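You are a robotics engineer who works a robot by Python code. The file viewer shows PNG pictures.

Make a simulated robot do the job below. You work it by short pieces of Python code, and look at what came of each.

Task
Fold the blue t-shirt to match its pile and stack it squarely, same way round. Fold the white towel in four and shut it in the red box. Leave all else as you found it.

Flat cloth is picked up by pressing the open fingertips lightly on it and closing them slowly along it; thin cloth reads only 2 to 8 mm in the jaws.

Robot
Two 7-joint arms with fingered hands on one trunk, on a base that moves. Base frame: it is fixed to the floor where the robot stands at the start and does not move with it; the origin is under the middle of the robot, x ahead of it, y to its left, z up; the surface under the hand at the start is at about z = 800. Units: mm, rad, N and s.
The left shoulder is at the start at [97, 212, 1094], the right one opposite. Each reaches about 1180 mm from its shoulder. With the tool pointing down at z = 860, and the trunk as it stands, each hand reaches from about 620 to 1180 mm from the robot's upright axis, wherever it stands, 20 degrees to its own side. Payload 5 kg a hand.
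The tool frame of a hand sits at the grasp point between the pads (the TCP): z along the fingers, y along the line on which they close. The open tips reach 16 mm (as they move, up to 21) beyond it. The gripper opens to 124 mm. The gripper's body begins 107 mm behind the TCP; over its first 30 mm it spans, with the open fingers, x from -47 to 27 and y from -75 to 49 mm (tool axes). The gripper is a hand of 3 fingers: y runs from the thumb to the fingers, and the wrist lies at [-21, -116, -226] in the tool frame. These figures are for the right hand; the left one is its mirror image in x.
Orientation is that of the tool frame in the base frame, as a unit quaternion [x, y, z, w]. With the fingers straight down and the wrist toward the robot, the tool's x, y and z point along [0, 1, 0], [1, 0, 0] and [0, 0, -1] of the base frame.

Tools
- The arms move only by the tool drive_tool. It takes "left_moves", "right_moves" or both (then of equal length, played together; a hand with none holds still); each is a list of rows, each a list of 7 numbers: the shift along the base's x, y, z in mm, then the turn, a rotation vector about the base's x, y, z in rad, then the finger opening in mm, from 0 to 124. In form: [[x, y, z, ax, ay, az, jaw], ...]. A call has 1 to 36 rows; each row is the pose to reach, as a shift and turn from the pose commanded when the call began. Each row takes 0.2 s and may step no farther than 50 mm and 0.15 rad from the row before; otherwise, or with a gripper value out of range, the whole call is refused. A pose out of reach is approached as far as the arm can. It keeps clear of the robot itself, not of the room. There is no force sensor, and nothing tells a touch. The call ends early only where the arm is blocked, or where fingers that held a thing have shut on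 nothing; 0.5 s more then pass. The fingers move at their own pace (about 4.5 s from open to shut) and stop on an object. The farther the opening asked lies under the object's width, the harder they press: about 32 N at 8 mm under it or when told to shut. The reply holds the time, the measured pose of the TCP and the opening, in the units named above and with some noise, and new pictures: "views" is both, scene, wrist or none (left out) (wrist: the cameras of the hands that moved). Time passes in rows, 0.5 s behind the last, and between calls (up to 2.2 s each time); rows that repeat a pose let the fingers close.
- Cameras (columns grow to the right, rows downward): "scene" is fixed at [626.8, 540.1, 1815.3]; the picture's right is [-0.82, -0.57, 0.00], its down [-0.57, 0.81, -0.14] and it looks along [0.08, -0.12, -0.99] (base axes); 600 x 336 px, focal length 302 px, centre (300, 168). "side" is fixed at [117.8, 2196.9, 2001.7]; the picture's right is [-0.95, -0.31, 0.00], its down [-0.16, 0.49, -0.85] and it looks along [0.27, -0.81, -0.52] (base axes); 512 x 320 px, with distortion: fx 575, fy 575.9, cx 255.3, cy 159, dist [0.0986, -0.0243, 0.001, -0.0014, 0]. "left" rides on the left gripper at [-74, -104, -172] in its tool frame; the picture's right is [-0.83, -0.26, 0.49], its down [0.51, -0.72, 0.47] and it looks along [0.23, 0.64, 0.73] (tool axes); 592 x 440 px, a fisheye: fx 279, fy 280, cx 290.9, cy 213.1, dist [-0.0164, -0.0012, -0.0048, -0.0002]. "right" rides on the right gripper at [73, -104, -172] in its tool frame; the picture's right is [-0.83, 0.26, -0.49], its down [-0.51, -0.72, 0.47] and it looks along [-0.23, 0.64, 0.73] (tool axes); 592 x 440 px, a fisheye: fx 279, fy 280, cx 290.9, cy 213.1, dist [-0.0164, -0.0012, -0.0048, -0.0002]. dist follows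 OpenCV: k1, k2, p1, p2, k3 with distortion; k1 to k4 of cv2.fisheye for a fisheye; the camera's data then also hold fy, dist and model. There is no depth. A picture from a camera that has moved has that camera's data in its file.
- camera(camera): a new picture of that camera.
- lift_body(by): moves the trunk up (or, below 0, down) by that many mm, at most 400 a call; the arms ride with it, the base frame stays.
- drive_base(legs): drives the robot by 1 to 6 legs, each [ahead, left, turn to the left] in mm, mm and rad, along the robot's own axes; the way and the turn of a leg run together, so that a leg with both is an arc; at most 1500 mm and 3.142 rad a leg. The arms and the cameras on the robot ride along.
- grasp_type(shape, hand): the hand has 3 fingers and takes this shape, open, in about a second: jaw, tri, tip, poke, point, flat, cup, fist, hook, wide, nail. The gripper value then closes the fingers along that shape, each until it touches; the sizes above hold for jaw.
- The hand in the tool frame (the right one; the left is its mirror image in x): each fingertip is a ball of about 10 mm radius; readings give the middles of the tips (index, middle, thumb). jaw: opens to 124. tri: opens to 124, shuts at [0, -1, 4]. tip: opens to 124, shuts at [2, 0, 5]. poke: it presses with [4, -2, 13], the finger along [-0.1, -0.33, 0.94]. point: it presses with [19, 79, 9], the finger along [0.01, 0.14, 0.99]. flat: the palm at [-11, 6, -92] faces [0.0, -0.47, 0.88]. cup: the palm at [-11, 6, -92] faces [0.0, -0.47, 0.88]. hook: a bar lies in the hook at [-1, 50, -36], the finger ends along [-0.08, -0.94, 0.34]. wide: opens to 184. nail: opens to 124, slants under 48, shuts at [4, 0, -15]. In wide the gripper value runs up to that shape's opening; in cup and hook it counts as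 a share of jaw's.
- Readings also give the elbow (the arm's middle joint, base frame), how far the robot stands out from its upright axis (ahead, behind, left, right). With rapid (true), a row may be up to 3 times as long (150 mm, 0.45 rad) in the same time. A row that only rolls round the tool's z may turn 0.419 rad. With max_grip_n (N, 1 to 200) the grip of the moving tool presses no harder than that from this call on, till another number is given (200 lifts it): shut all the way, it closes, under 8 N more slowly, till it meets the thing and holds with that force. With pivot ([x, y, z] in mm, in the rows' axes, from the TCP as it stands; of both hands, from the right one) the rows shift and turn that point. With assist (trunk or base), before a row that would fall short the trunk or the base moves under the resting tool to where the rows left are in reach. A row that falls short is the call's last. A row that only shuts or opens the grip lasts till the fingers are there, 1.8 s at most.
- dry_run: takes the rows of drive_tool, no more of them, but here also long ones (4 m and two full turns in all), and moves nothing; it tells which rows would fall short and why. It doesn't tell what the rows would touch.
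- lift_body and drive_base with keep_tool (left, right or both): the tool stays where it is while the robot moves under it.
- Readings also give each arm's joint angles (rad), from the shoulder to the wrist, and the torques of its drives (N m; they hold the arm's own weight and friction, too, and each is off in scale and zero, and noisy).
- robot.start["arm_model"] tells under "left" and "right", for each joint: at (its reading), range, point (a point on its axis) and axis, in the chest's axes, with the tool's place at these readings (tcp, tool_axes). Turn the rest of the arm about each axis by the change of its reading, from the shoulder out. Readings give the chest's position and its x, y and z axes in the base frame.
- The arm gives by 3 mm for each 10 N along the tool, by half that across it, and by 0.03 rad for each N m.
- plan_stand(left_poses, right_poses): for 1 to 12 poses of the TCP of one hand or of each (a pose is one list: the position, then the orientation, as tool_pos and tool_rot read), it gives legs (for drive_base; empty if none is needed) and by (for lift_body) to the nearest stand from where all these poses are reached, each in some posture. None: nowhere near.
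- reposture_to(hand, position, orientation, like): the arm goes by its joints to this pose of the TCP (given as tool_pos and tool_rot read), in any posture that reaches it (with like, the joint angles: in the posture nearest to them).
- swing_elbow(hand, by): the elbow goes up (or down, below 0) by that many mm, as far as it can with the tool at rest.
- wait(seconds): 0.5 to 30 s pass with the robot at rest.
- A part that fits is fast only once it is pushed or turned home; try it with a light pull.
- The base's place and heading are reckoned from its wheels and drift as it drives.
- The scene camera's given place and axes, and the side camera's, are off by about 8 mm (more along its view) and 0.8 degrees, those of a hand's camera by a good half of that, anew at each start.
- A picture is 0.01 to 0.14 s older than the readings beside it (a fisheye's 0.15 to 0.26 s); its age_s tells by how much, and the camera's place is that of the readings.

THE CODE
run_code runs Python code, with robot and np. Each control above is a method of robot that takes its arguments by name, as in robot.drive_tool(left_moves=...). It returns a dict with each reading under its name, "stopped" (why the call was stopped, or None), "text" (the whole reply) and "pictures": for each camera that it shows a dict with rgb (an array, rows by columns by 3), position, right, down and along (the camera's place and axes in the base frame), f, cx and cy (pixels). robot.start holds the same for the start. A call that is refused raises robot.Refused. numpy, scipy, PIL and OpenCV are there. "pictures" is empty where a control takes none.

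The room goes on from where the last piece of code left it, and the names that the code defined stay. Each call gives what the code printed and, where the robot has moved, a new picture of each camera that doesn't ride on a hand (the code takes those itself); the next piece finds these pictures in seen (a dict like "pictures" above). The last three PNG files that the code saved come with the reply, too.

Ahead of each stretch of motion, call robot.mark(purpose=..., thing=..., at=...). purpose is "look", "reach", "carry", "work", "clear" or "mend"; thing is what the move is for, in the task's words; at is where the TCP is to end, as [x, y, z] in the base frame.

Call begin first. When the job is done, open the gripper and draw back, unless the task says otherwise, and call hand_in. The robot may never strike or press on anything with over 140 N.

Request:
begin()

```text
The code runs in /workdir/runs/start0.
t: 0.0
left_tool_pos: [484.8, 533.3, 965.9]
left_tool_rot: [0.708, 0.707, 0.001, 0.003]
left_gripper_width: 123.5
left_shape: jaw
left_fingertips: [[-8.7, 71.1, 3.2], [15.5, 72.0, 5.1], [-0.2, -71.2, 1.8]]
left_joint angles: [0.297, 1.068, 0.96, 2.286, 1.318, -1.691, 0.284]
left_joint torques: [7.22, 30.94, 12.71, 0.29, -0.44, 1.13, 0.29]
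left_elbow: [51.0, 645.0, 894.1]
right_tool_pos: [601.7, 27.7, 946.3]
right_tool_rot: [0.706, 0.708, 0.0, 0.0]
right_gripper_width: 123.9
right_shape: jaw
right_fingertips: [[9.4, 71.3, 3.7], [-16.8, 71.8, 4.7], [0.2, -72.6, 2.0]]
right_joint angles: [2.327, 0.559, -1.504, 2.276, 1.103, -1.684, 1.674]
right_joint torques: [33.12, -0.54, 17.11, -4.55, -1.21, -0.11, 0.06]
right_elbow: [517.9, -434.9, 1152.1]
trunk travel left (down, up): [-283.0, 280.0]
robot x, y, heading: [-3.2, -0.0, 0.003]
stands out: [700.0, 300.0, 730.0, 510.0]
chest position: [81.4, -0.1, 1105.8]
chest axes: [[0.8114, -0.0001, -0.5845], [0.0001, 1.0, 0.0], [0.5845, -0.0001, 0.8114]]
at 0 s; pictures: scene, side
```

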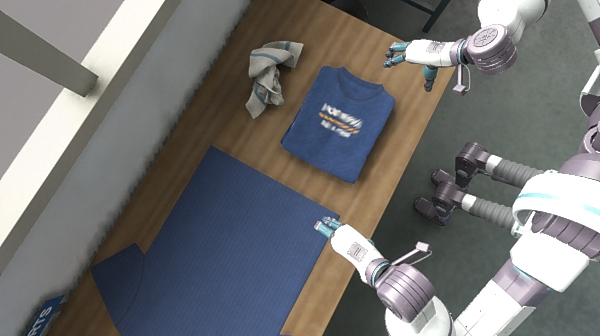

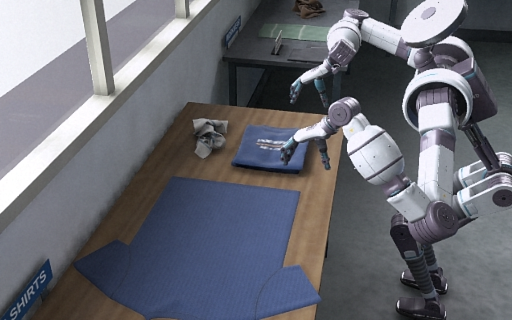

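```python
import numpy as np, cv2
from PIL import Image
print(robot.start.keys())
for k,v in robot.start.items():
    if k not in ('pictures','text'): print(k, v)
def save(p,name,s=2):
    im=Image.fromarray(p['rgb']); im=im.resize((int(im.width*s),int(im.height*s)),Image.LANCZOS); im.save(name)
P={}
for c in ['scene','side','left','right']:
    r=robot.camera(camera=c); P[c]=r['pictures'][c]
    print(c,{k:v for k,v in P[c].items() if k!='rgb'})
save(P['scene'],'scene.png',3);save(P['side'],'side.png',3)
Image.fromarray(np.hstack([P['left']['rgb'],P['right']['rgb']])).resize((1776,660),Image.LANCZOS).save('lr.png')
```

```text
dict_keys(['stopped', 'text', 't', 'left_tool_pos', 'left_tool_rot', 'left_gripper_width', 'left_shape', 'left_fingertips', 'left_joint angles', 'left_joint torques', 'left_elbow', 'right_tool_pos', 'right_tool_rot', 'right_gripper_width', 'right_shape', 'right_fingertips', 'right_joint angles', 'right_joint torques', 'right_elbow', 'trunk travel left (down, up)', 'robot x, y, heading', 'stands out', 'chest position', 'chest axes', 'pictures', 'arm_model'])
stopped None
t 0.0
left_tool_pos [484.8, 533.3, 965.9]
left_tool_rot [0.708, 0.707, 0.001, 0.003]
left_gripper_width 123.5
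left_shape jaw
left_fingertips [[-8.7, 71.1, 3.2], [15.5, 72.0, 5.1], [-0.2, -71.2, 1.8]]
left_joint angles [0.297, 1.068, 0.96, 2.286, 1.318, -1.691, 0.284]
left_joint torques [7.22, 30.94, 12.71, 0.29, -0.44, 1.13, 0.29]
left_elbow [51.0, 645.0, 894.1]
right_tool_pos [601.7, 27.7, 946.3]
right_tool_rot [0.706, 0.708, 0.0, 0.0]
right_gripper_width 123.9
right_shape jaw
right_fingertips [[9.4, 71.3, 3.7], [-16.8, 71.8, 4.7], [0.2, -72.6, 2.0]]
right_joint angles [2.327, 0.559, -1.504, 2.276, 1.103, -1.684, 1.674]
right_joint torques [33.12, -0.54, 17.11, -4.55, -1.21, -0.11, 0.06]
right_elbow [517.9, -434.9, 1152.1]
trunk travel left (down, up) [-283.0, 280.0]
robot x, y, heading [-3.2, -0.0, 0.003]
stands out [700.0, 300.0, 730.0, 510.0]
chest position [81.4, -0.1, 1105.8]
chest axes [[0.8114, -0.0001, -0.5845], [0.0001, 1.0, 0.0], [0.5845, -0.0001, 0.8114]]
arm_model {'left': {'at': [0.2974, 1.06867, 0.96063, 2.28673, 1.31842, -1.69053, 0.28466], 'range': [[-1.15192, 2.96706], [-0.40143, 2.56563], [-2.56563, 2.56563], [0.03491, 2.51327], [-2.86234, 2.86234], [-2.00713, 2.00713], [-3.00197, 3.00197]], 'point': [[20.0, 127.9, 0.0], [20.0, 211.7, 0.0], [40.2, 337.5, -66.0], [99.6, 645.2, -189.4], [134.2, 639.0, -48.0], [182.8, 555.6, 236.4], [235.5, 555.4, 220.4]], 'axis': [[0.0, -1.0, 0.0], [0.9561, 0.0, 0.293], [-0.141, -0.8766, 0.4601], [0.9308, -0.2757, -0.2401], [-0.1619, 0.2778, -0.9469], [-0.0849, -0.9599, -0.2671], [-0.9568, 0.0037, 0.2908]], 'slides': [False, False, False, False, False, False, False], 'tcp': [409.2, 533.3, 122.4], 'tool_axes': [[0.0034, 1.0, -0.0016], [0.8081, -0.0018, 0.5891], [0.5891, -0.0033, -0.8081]]}, 'right': {'at': [2.32617, 0.55938, -1.5043, 2.27539, 1.10322, -1.68512, 1.67307], 'range': [[-1.15192, 2.96706], [-0.40143, 2.56563], [-2.56563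, 2.56563], [0.03491, 2.51327], [-2.86234, 2.86234], [-2.00713, 2.00713], [-3.00197, 3.00197]], 'point': [[20.0, -128.0, 0.0], [20.0, -211.7, 0.0], [108.6, -287.9, 83.4], [327.4, -435.2, 292.8], [332.3, -290.4, 309.3], [290.1, 6.3, 290.4], [342.6, 6.4, 274.0]], 'axis': [[0.0, -1.0, 0.0], [0.6856, 0.0, -0.728], [0.6171, -0.5306, 0.5811], [-0.7097, -0.0563, 0.7023], [-0.1407, 0.988, -0.063], [0.2964, 0.1028, 0.9495], [0.9545, 0.0015, -0.2981]], 'slides': [False, False, False, False, False, False, False], 'tcp': [515.6, 28.0, 174.6], 'tool_axes': [[-0.0017, 1.0, -0.0002], [0.8125, 0.0015, 0.5829], [0.5829, 0.0008, -0.8125]]}}
scene {'position': array([ 626.8,  540.1, 1815.3]), 'right': array([-0.8184, -0.5746,  0.    ]), 'down': array([-0.5687,  0.8101, -0.1427]), 'along': array([ 0.082 , -0.1168, -0.9898]), 'f': 302.1, 'cx': 300.0, 'cy': 168.0, 'age_s': 0.038}
side {'position': array([ 117.8, 2196.9, 2001.7]), 'right': array([-0.9498, -0.313 ,  0.    ]), 'down': array([-0.1625,  0.4932, -0.8546]), 'along': array([ 0.2675, -0.8117, -0.5193]), 'f': 575.0, 'cx': 255.3, 'cy': 159.0, 'fy': 575.9, 'dist': array([ 0.0986, -0.0243,  0.001 , -0.0014,  0.    ]), 'model': 'radial', 'age_s': 0.017}
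left {'position': array([ 380.4,  460.1, 1138.1]), 'right': array([-0.2611, -0.8306, -0.4918]), 'down': array([-0.7177,  0.5078, -0.4765]), 'along': array([ 0.6454,  0.2286, -0.7288]), 'f': 279.0, 'cx': 290.9, 'cy': 213.1, 'fy': 280.0, 'dist': array([-0.0164, -0.0012, -0.0048, -0.0002]), 'model': 'fisheye', 'age_s': 0.211}
right {'position': array([ 497.9,  100.7, 1117.9]), 'right': array([ 0.2635, -0.8309,  0.49  ]), 'down': array([-0.7222, -0.5067, -0.4709]), 'along': array([ 0.6396, -0.2299, -0.7335]), 'f': 279.0, 'cx': 290.9, 'cy': 213.1, 'fy': 280.0, 'dist': array([-0.0164, -0.0012, -0.0048, -0.0002]), 'model': 'fisheye', 'age_s': 0.231}
at 0 s; pictures: scene.png, side.png, lr.png
```

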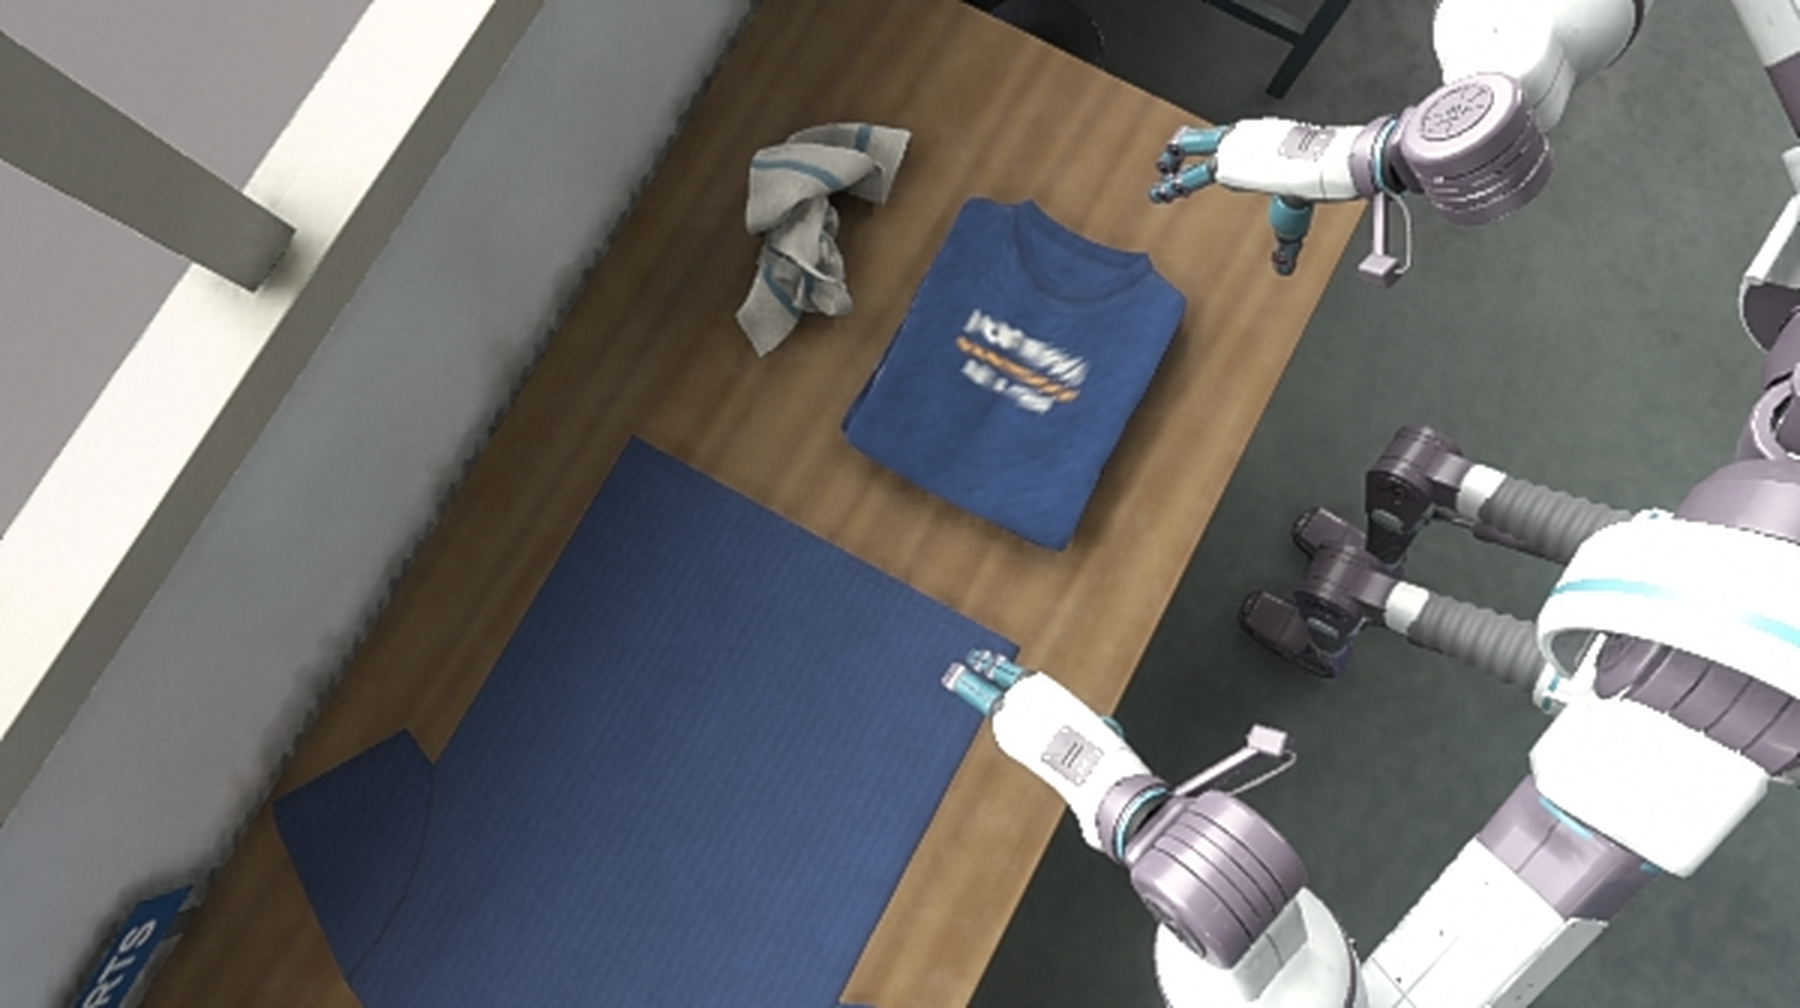

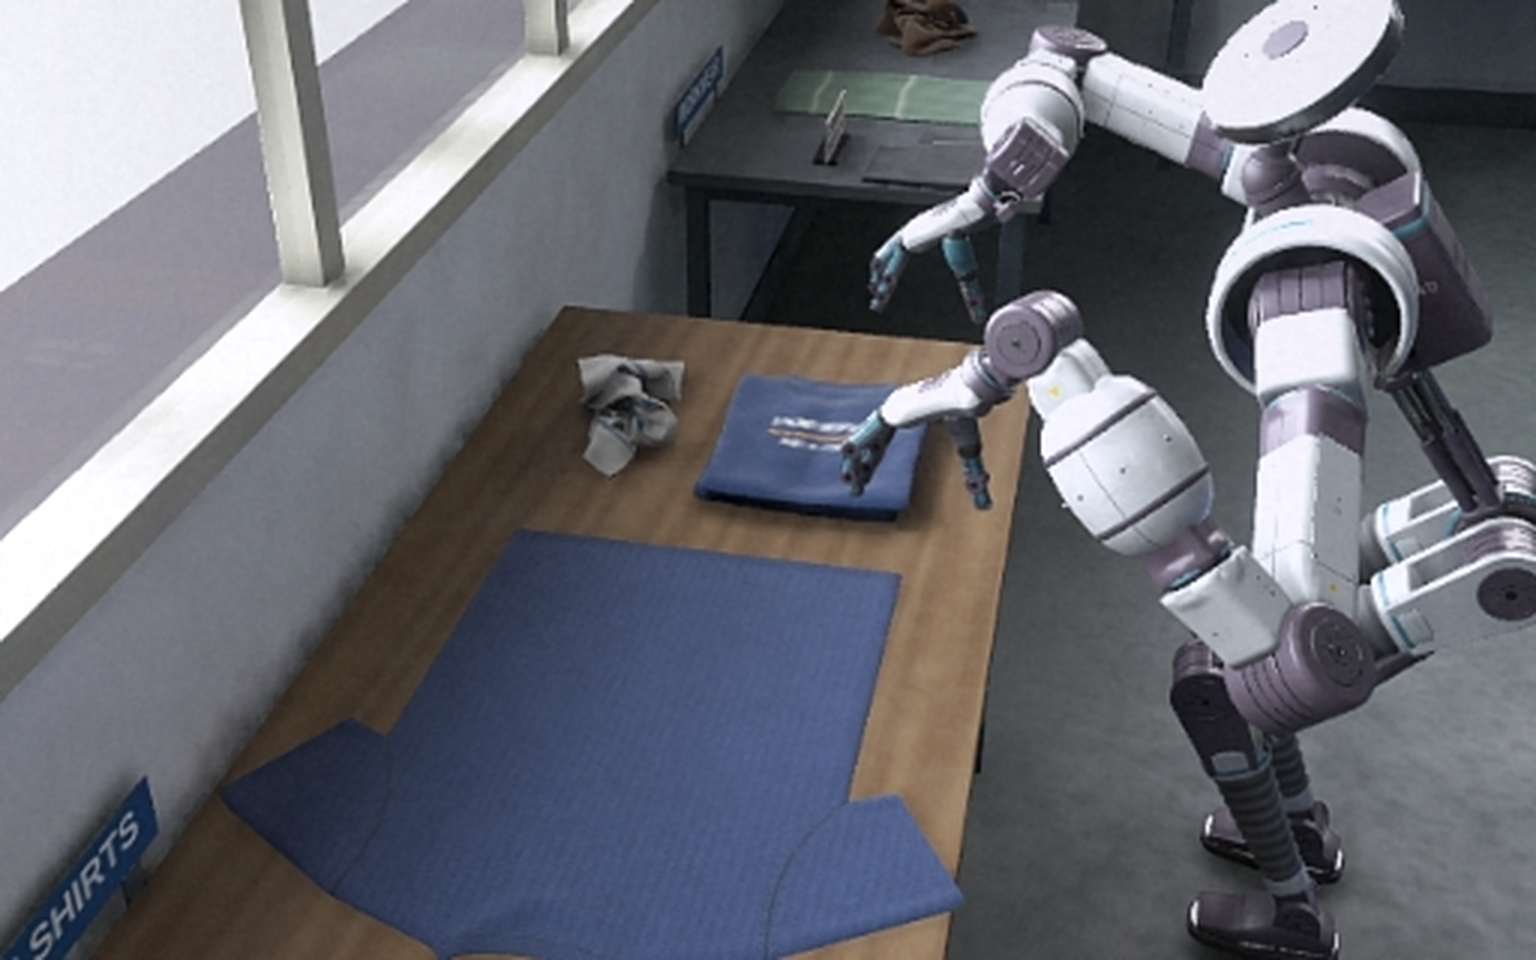

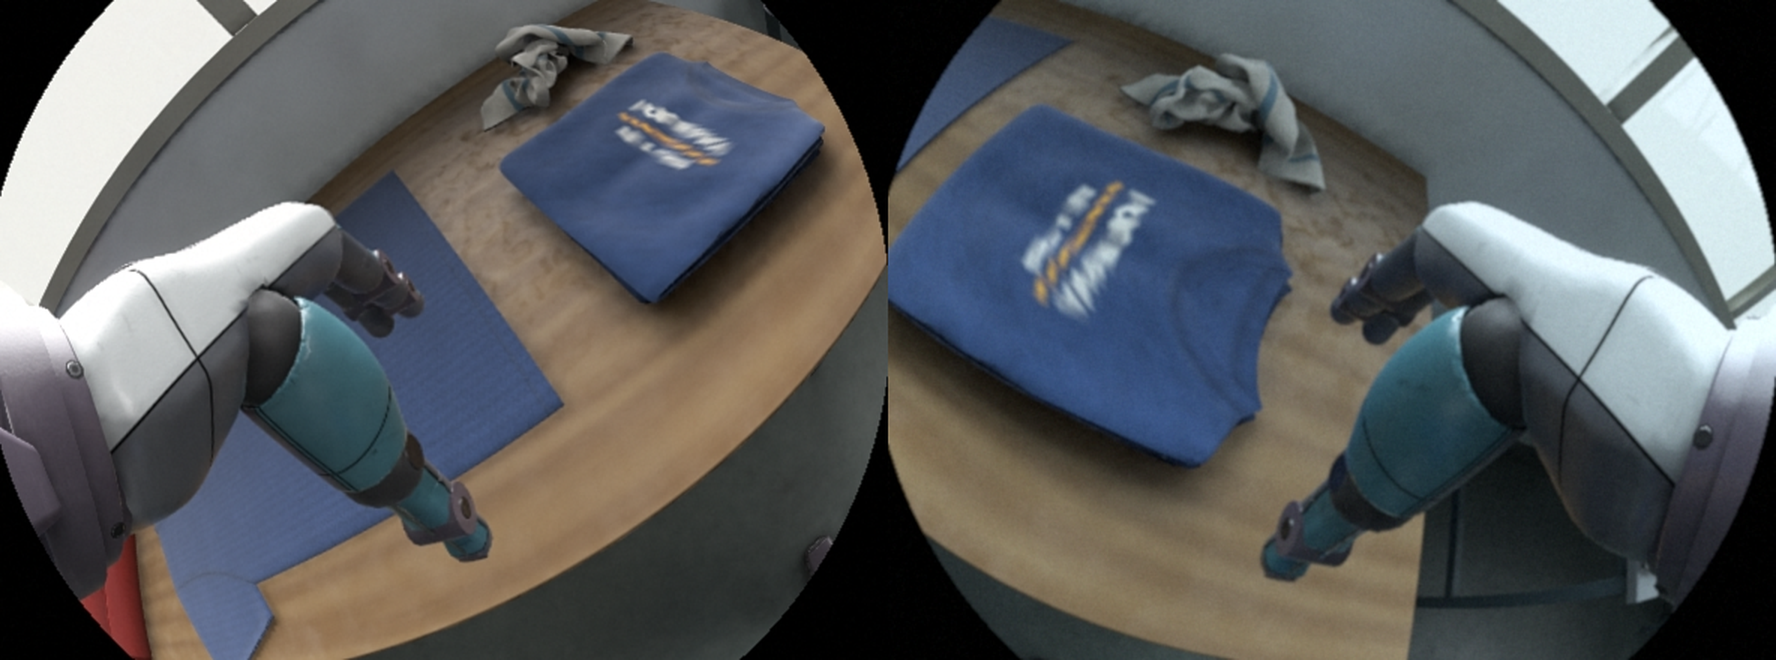

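```python
from scipy.spatial.transform import Rotation as R
def camM(p):
    M=np.array([p['right'],p['down'],p['along']],float)
    return M
def proj(p,X):
    X=np.asarray(X,float); sh=X.shape[:-1]; X=X.reshape(-1,3)
    c=(X-p['position'])@camM(p).T
    fx=p['f']; fy=p.get('fy',fx); m=p.get('model',None)
    if m=='fisheye':
        r=np.hypot(c[:,0],c[:,1]); th=np.arctan2(r,c[:,2]); k=p['dist']
        td=th*(1+k[0]*th**2+k[1]*th**4+k[2]*th**6+k[3]*th**8)
        s=td/np.maximum(r,1e-9); u=c[:,0]*s; v=c[:,1]*s
        bad=th>1.3
    else:
        bad=c[:,2]<1; z=np.maximum(c[:,2],1); u=c[:,0]/z; v=c[:,1]/z
        if m=='radial':
            k1,k2,p1,p2,k3=p['dist']; r2=u*u+v*v; bad|=r2>1
            f=1+k1*r2+k2*r2**2+k3*r2**3
            u,v=u*f+2*p1*u*v+p2*(r2+2*u*u), v*f+p1*(r2+2*v*v)+2*p2*u*v
    o=np.stack([u*fx+p['cx'],v*fy+p['cy']],-1); o[bad]=-1000
    return o.reshape(sh+(2,))
def ray(p,u,v):
    fx=p['f']; fy=p.get('fy',fx); m=p.get('model',None)
    a=(u-p['cx'])/fx; b=(v-p['cy'])/fy
    if m=='fisheye':
        td=np.hypot(a,b); th=td; k=p['dist']
        for _ in range(20): th=td/(1+k[0]*th**2+k[1]*th**4+k[2]*th**6+k[3]*th**8)
        d=np.array([a/max(td,1e-9)*np.sin(th),b/max(td,1e-9)*np.sin(th),np.cos(th)])
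    elif m=='radial':
        q=cv2.undistortPoints(np.array([[[a,b]]],float),np.eye(3),np.array(p['dist'],float))[0,0]; d=np.array([q[0],q[1],1])
    else: d=np.array([a,b,1])
    d=d@camM(p); return d/np.linalg.norm(d)
def bp(p,u,v,z=800):
    d=ray(p,u,v); return p['position']+d*(z-p['position'][2])/d[2]
def tri(obs):
    A=np.zeros((3,3));b=np.zeros(3)
    for p,u,v in obs:
        d=ray(p,u,v); M=np.eye(3)-np.outer(d,d); A+=M; b+=M@p['position']
    X=np.linalg.solve(A,b)
    return X,[float(np.linalg.norm(np.cross(X-p['position'],ray(p,u,v)))) for p,u,v in obs]
def ortho(p,xr=(250,1250),yr=(-200,1500),z=800,s=1.0,grid=100,name=None,gain=1.0):
    # picture: up = +x, left = +y
    xs=np.arange(xr[1],xr[0],-1/s); ys=np.arange(yr[1],yr[0],-1/s)
    Y,X=np.meshgrid(ys,xs); uv=proj(p,np.stack([X,Y,np.full_like(X,z)],-1)).astype(np.float32)
    im=cv2.remap(p['rgb'],uv[...,0],uv[...,1],cv2.INTER_CUBIC)
    if gain!=1: im=np.clip(im.astype(float)*gain,0,255).astype(np.uint8)
    im=np.ascontiguousarray(im)
    if grid:
        ov=im.copy()
        for x in range(int(np.ceil(xr[0]/grid))*grid,int(xr[1])+1,grid):
            r=int(round((xr[1]-x)*s)); cv2.line(ov,(0,r),(im.shape[1],r),(255,255,0),1); cv2.putText(im,str(x),(2,r-2),0,0.45,(255,255,0),1);cv2.putText(ov,str(x),(2,r-2),0,0.45,(255,255,0),1)
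        for y in range(int(np.ceil(yr[0]/grid))*grid,int(yr[1])+1,grid):
            c=int(round((yr[1]-y)*s)); cv2.line(ov,(c,0),(c,im.shape[0]),(255,255,0),1); cv2.putText(im,str(y),(c+2,12),0,0.45,(255,255,0),1);cv2.putText(ov,str(y),(c+2,12),0,0.45,(255,255,0),1)
        im=cv2.addWeighted(im,0.7,ov,0.3,0)
    if name: Image.fromarray(im).save(name)
    return im
ortho(P['scene'],name='o1.png');ortho(P['side'],name='o2.png');ortho(P['left'],yr=(-200,1900),s=0.85,name='o3.png')
```

```text
at 0 s; pictures: o1.png, o2.png, o3.png
```

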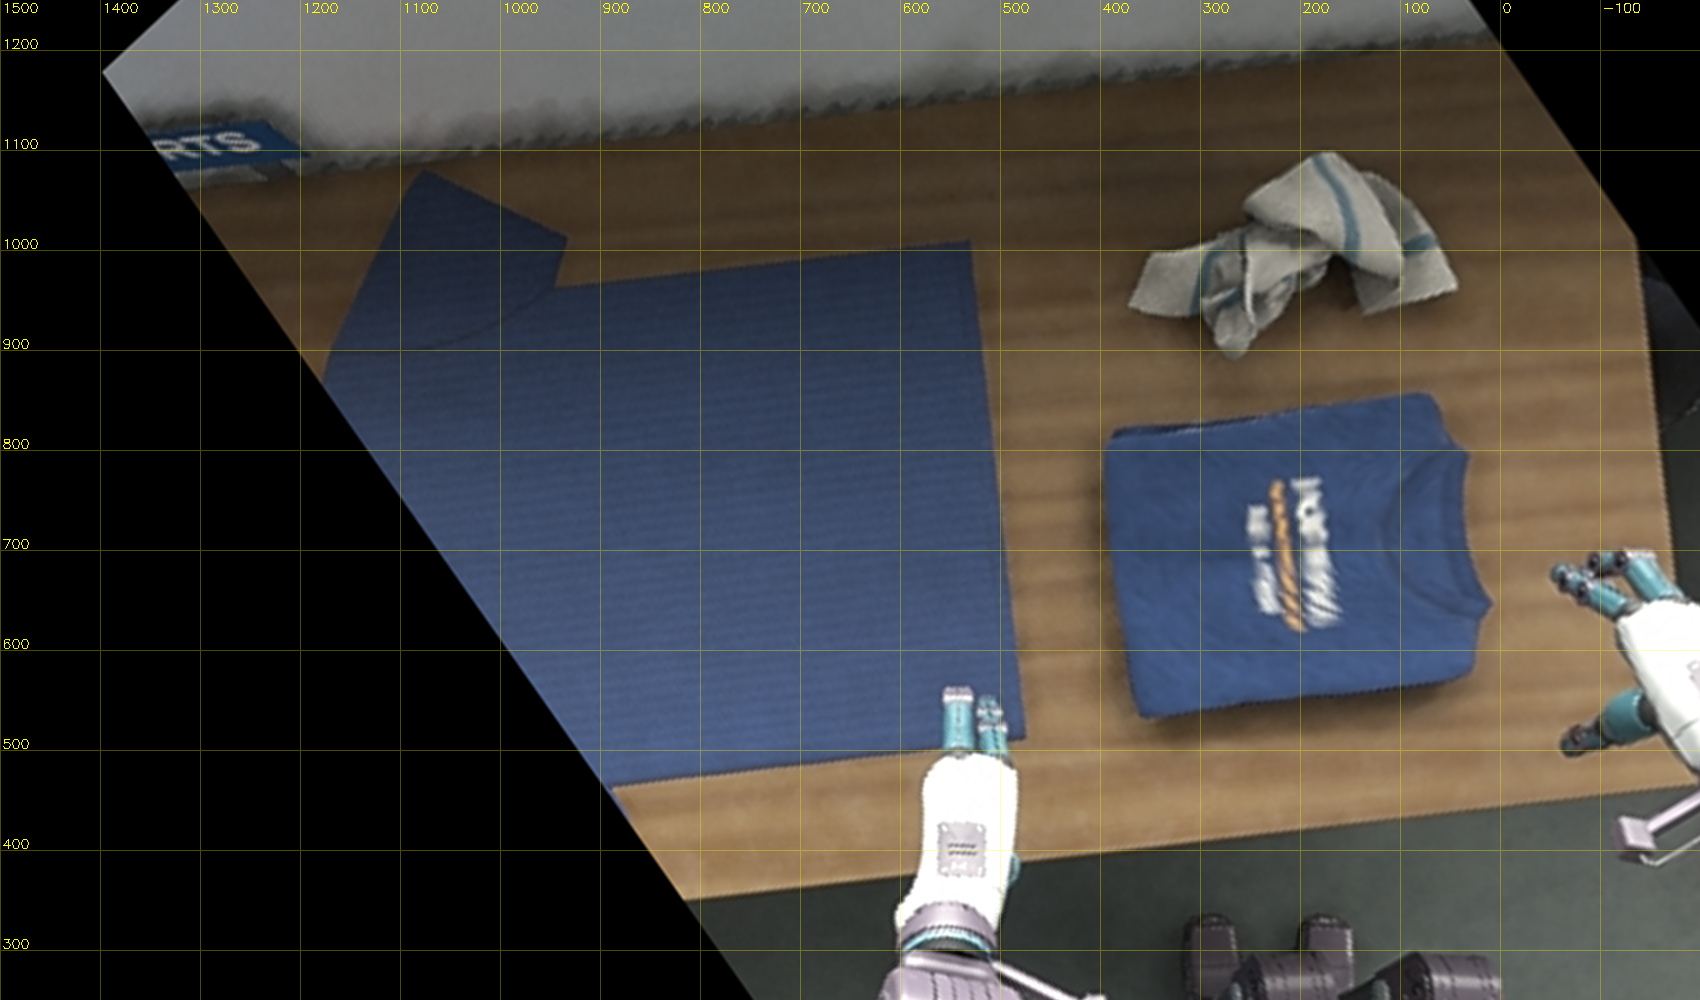

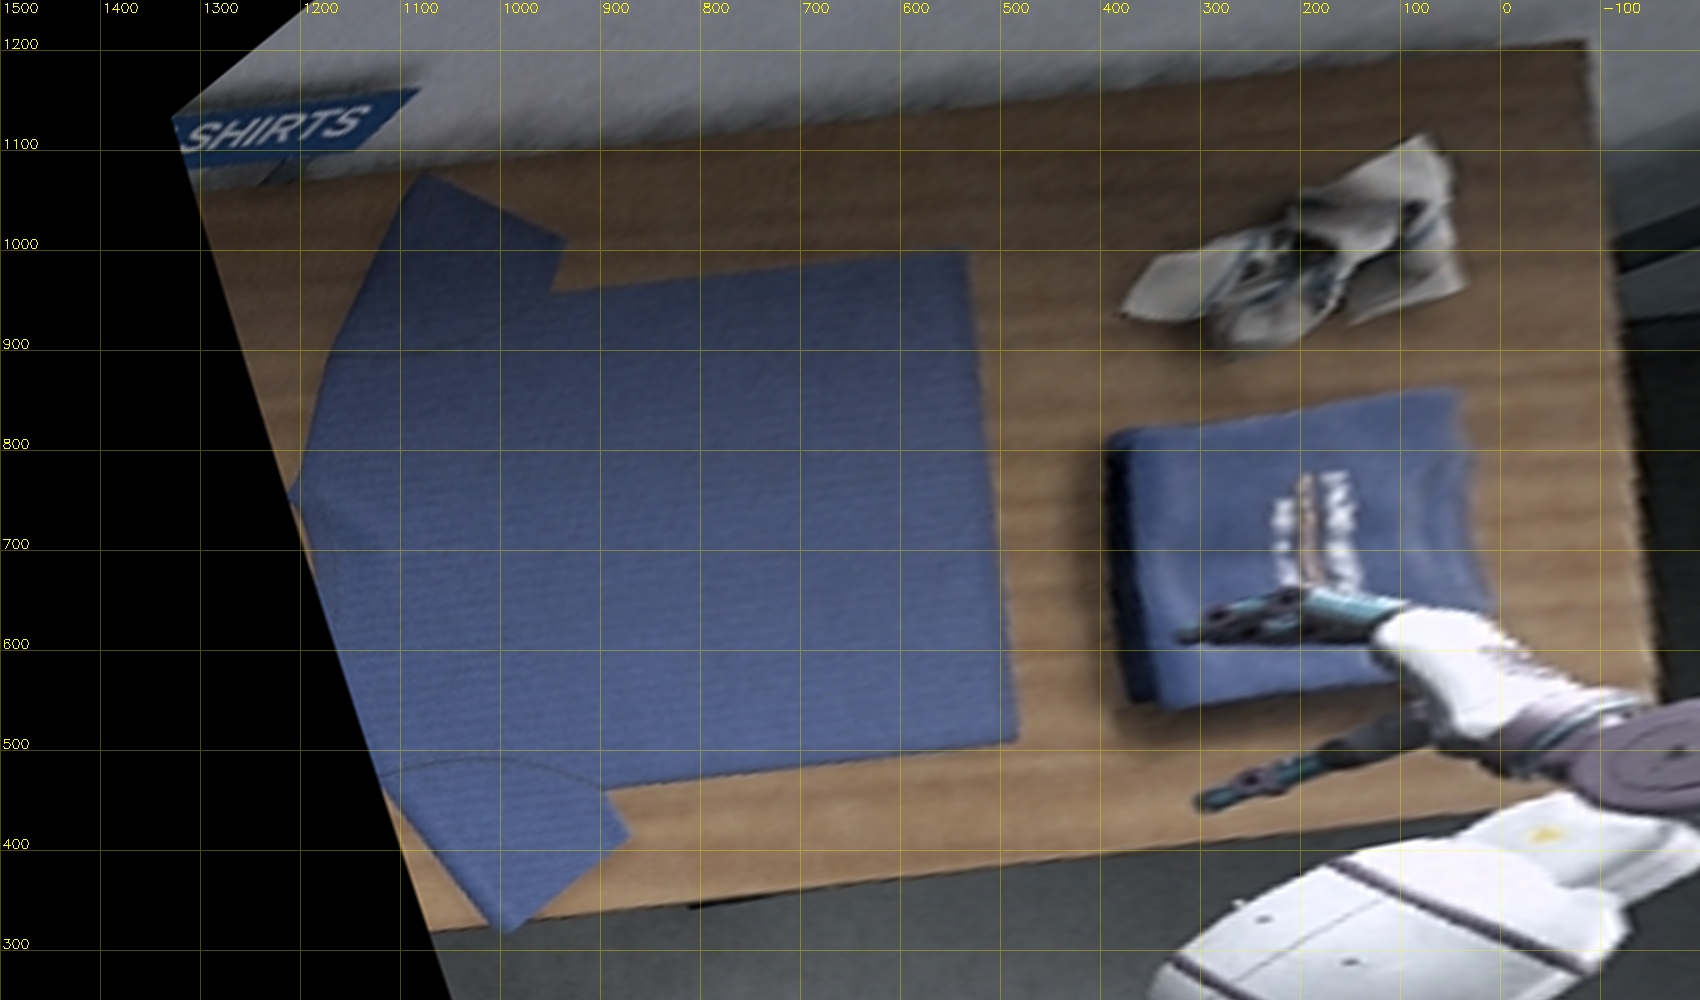

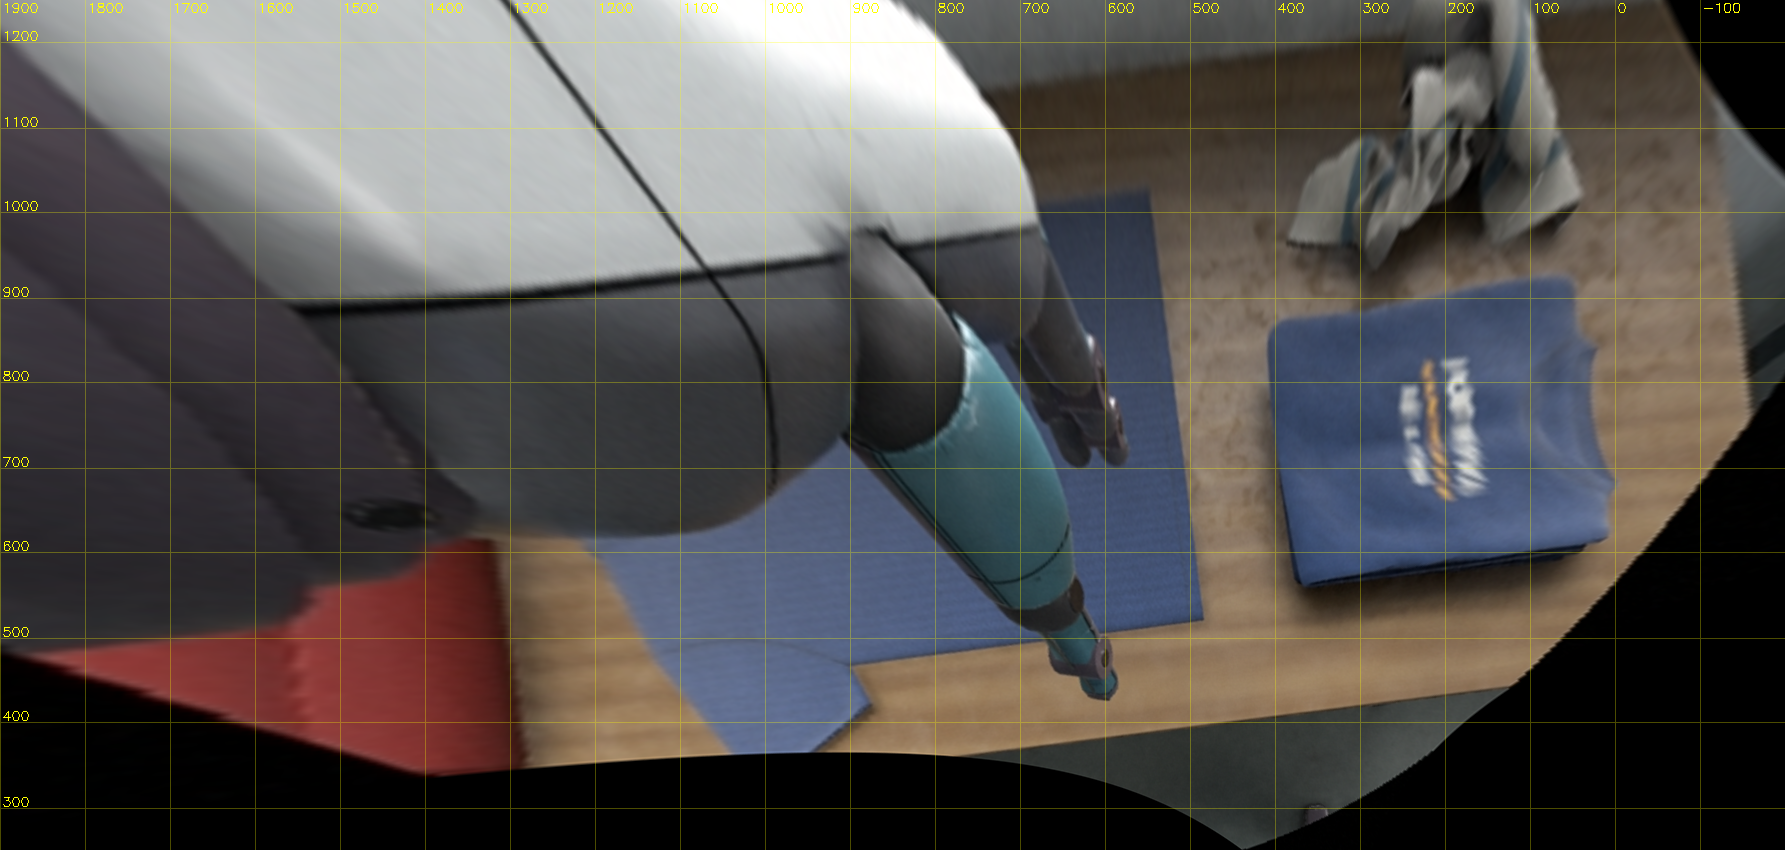

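```python
def shot(c,n=1):
    ps=[robot.camera(camera=c)['pictures'][c] for _ in range(n)]
    p=dict(ps[-1]); p['rgb']=np.mean([q['rgb'].astype(float) for q in ps],0).round().astype(np.uint8)
    for k in ('position','right','down','along'): p[k]=np.mean([q[k] for q in ps],0)
    return p
P0={c:shot(c,3) for c in ['scene','side','left','right']}
def crop(p,box,s,name=None,gain=1.0,step=10):
    x0,y0,x1,y1=box
    im=p['rgb'][y0:y1,x0:x1]
    im=cv2.resize(im,None,fx=s,fy=s,interpolation=cv2.INTER_CUBIC)
    im=np.ascontiguousarray(np.clip(im.astype(float)*gain,0,255).astype(np.uint8))
    if step:
        for x in range(int(np.ceil(x0/step))*step,x1,step):
            c=int((x-x0+0.5)*s); cv2.line(im,(c,0),(c,8),(255,255,0),1)
            if x%(2*step)==0: cv2.putText(im,str(x),(c-10,20),0,0.4,(255,255,0),1)
        for y in range(int(np.ceil(y0/step))*step,y1,step):
            c=int((y-y0+0.5)*s); cv2.line(im,(0,c),(8,c),(255,255,0),1)
            if y%(2*step)==0: cv2.putText(im,str(y),(10,c+4),0,0.4,(255,255,0),1)
    if name: Image.fromarray(im).save(name)
    return im
crop(P0['scene'],(230,20,480,260),5,'a.png',1.3)
crop(P0['right'],(0,20,330,340),4,'b.png',1.4)
crop(P0['left'],(230,0,580,300),4,'c.png',1.4)
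print('')
```

```text
at 0 s; pictures: a.png, b.png, c.png
```

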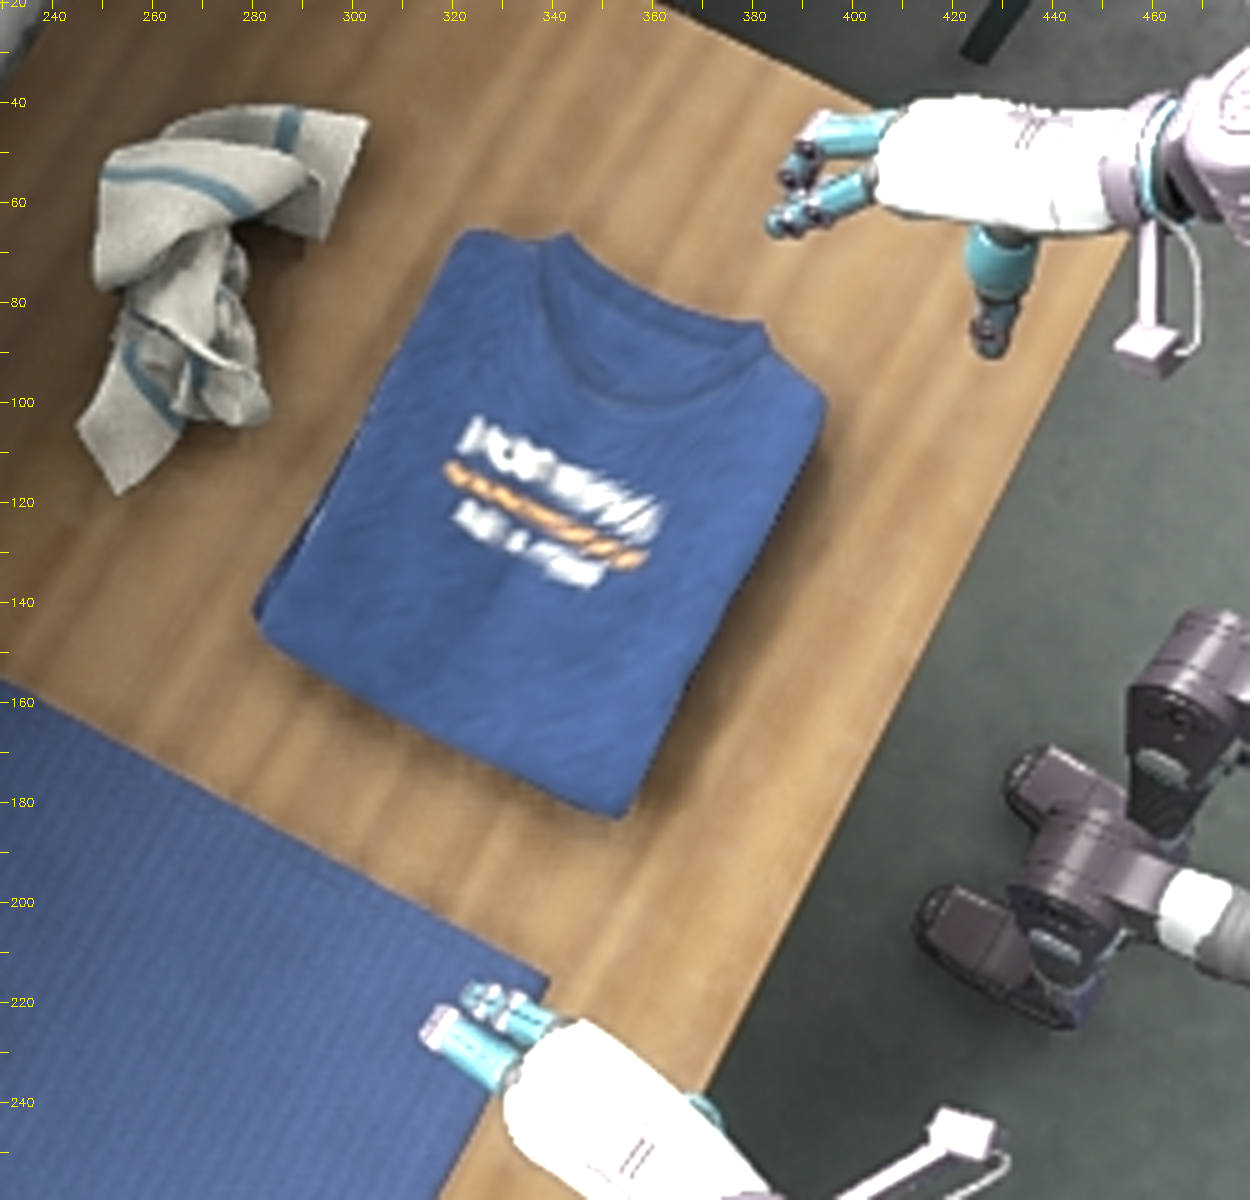

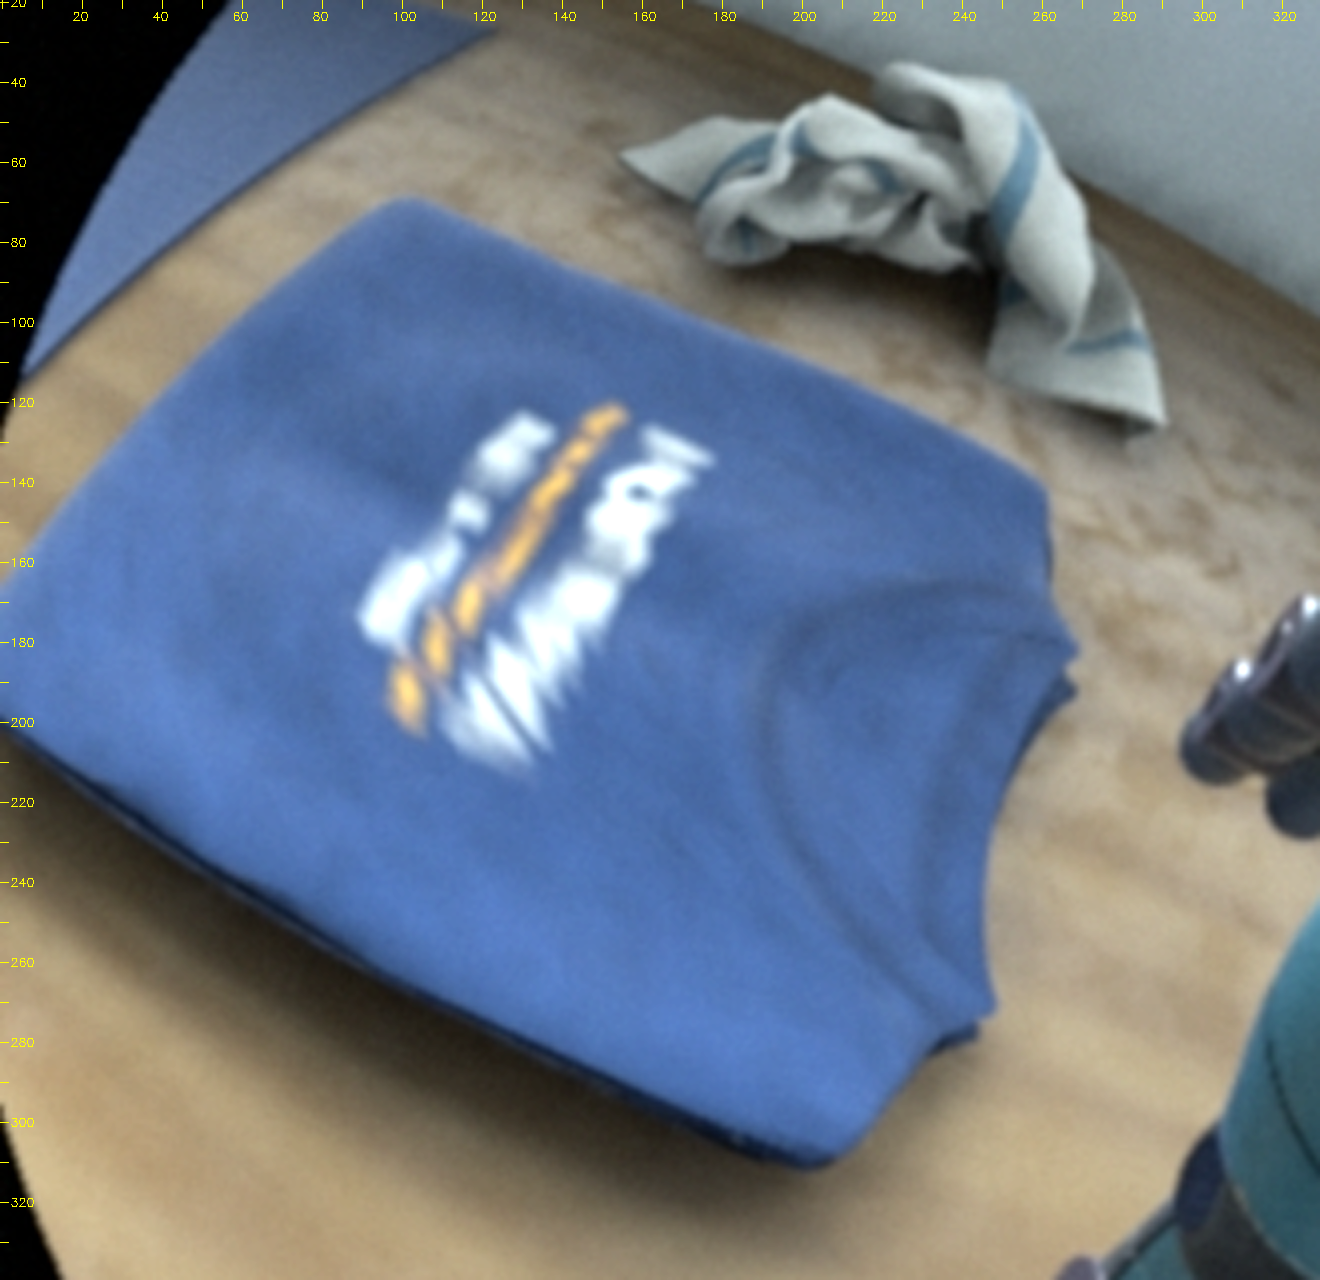

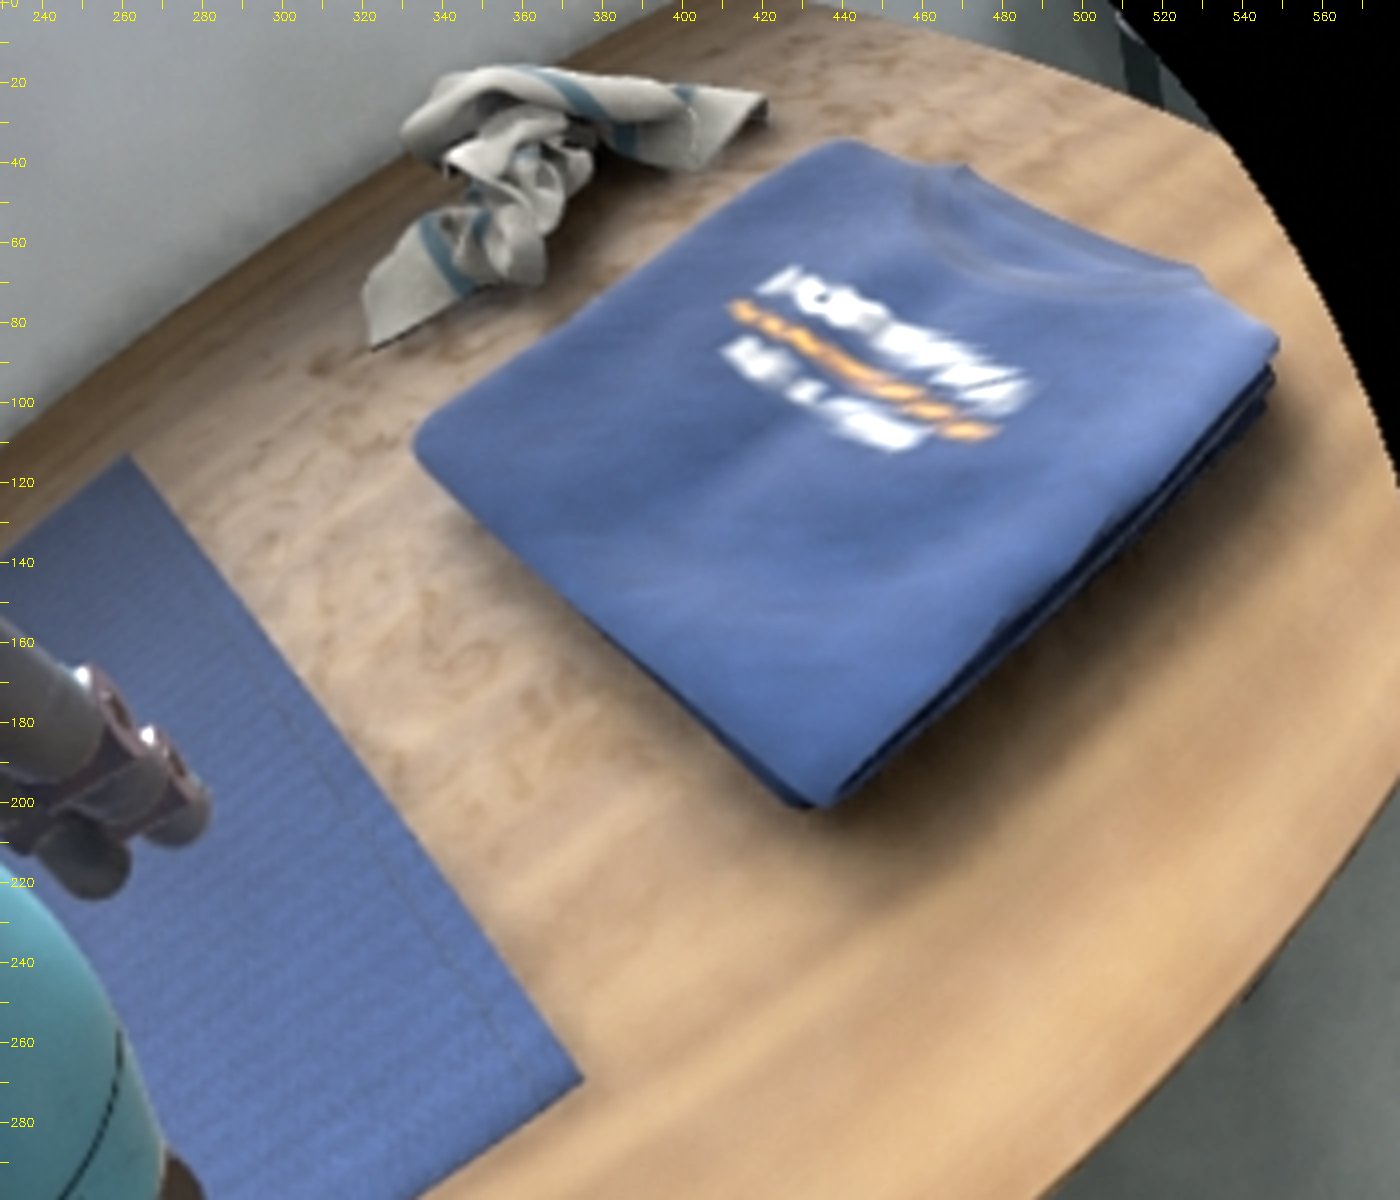

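```python
crop(P0['side'],(160,90,345,200),8,'a.png',1.3)
crop(P0['side'],(60,220,335,320),6,'b.png',1.3)
crop(P0['scene'],(70,130,350,336),6,'c.png',1.5)
```

```text
at 0 s; pictures: a.png, b.png, c.png
```

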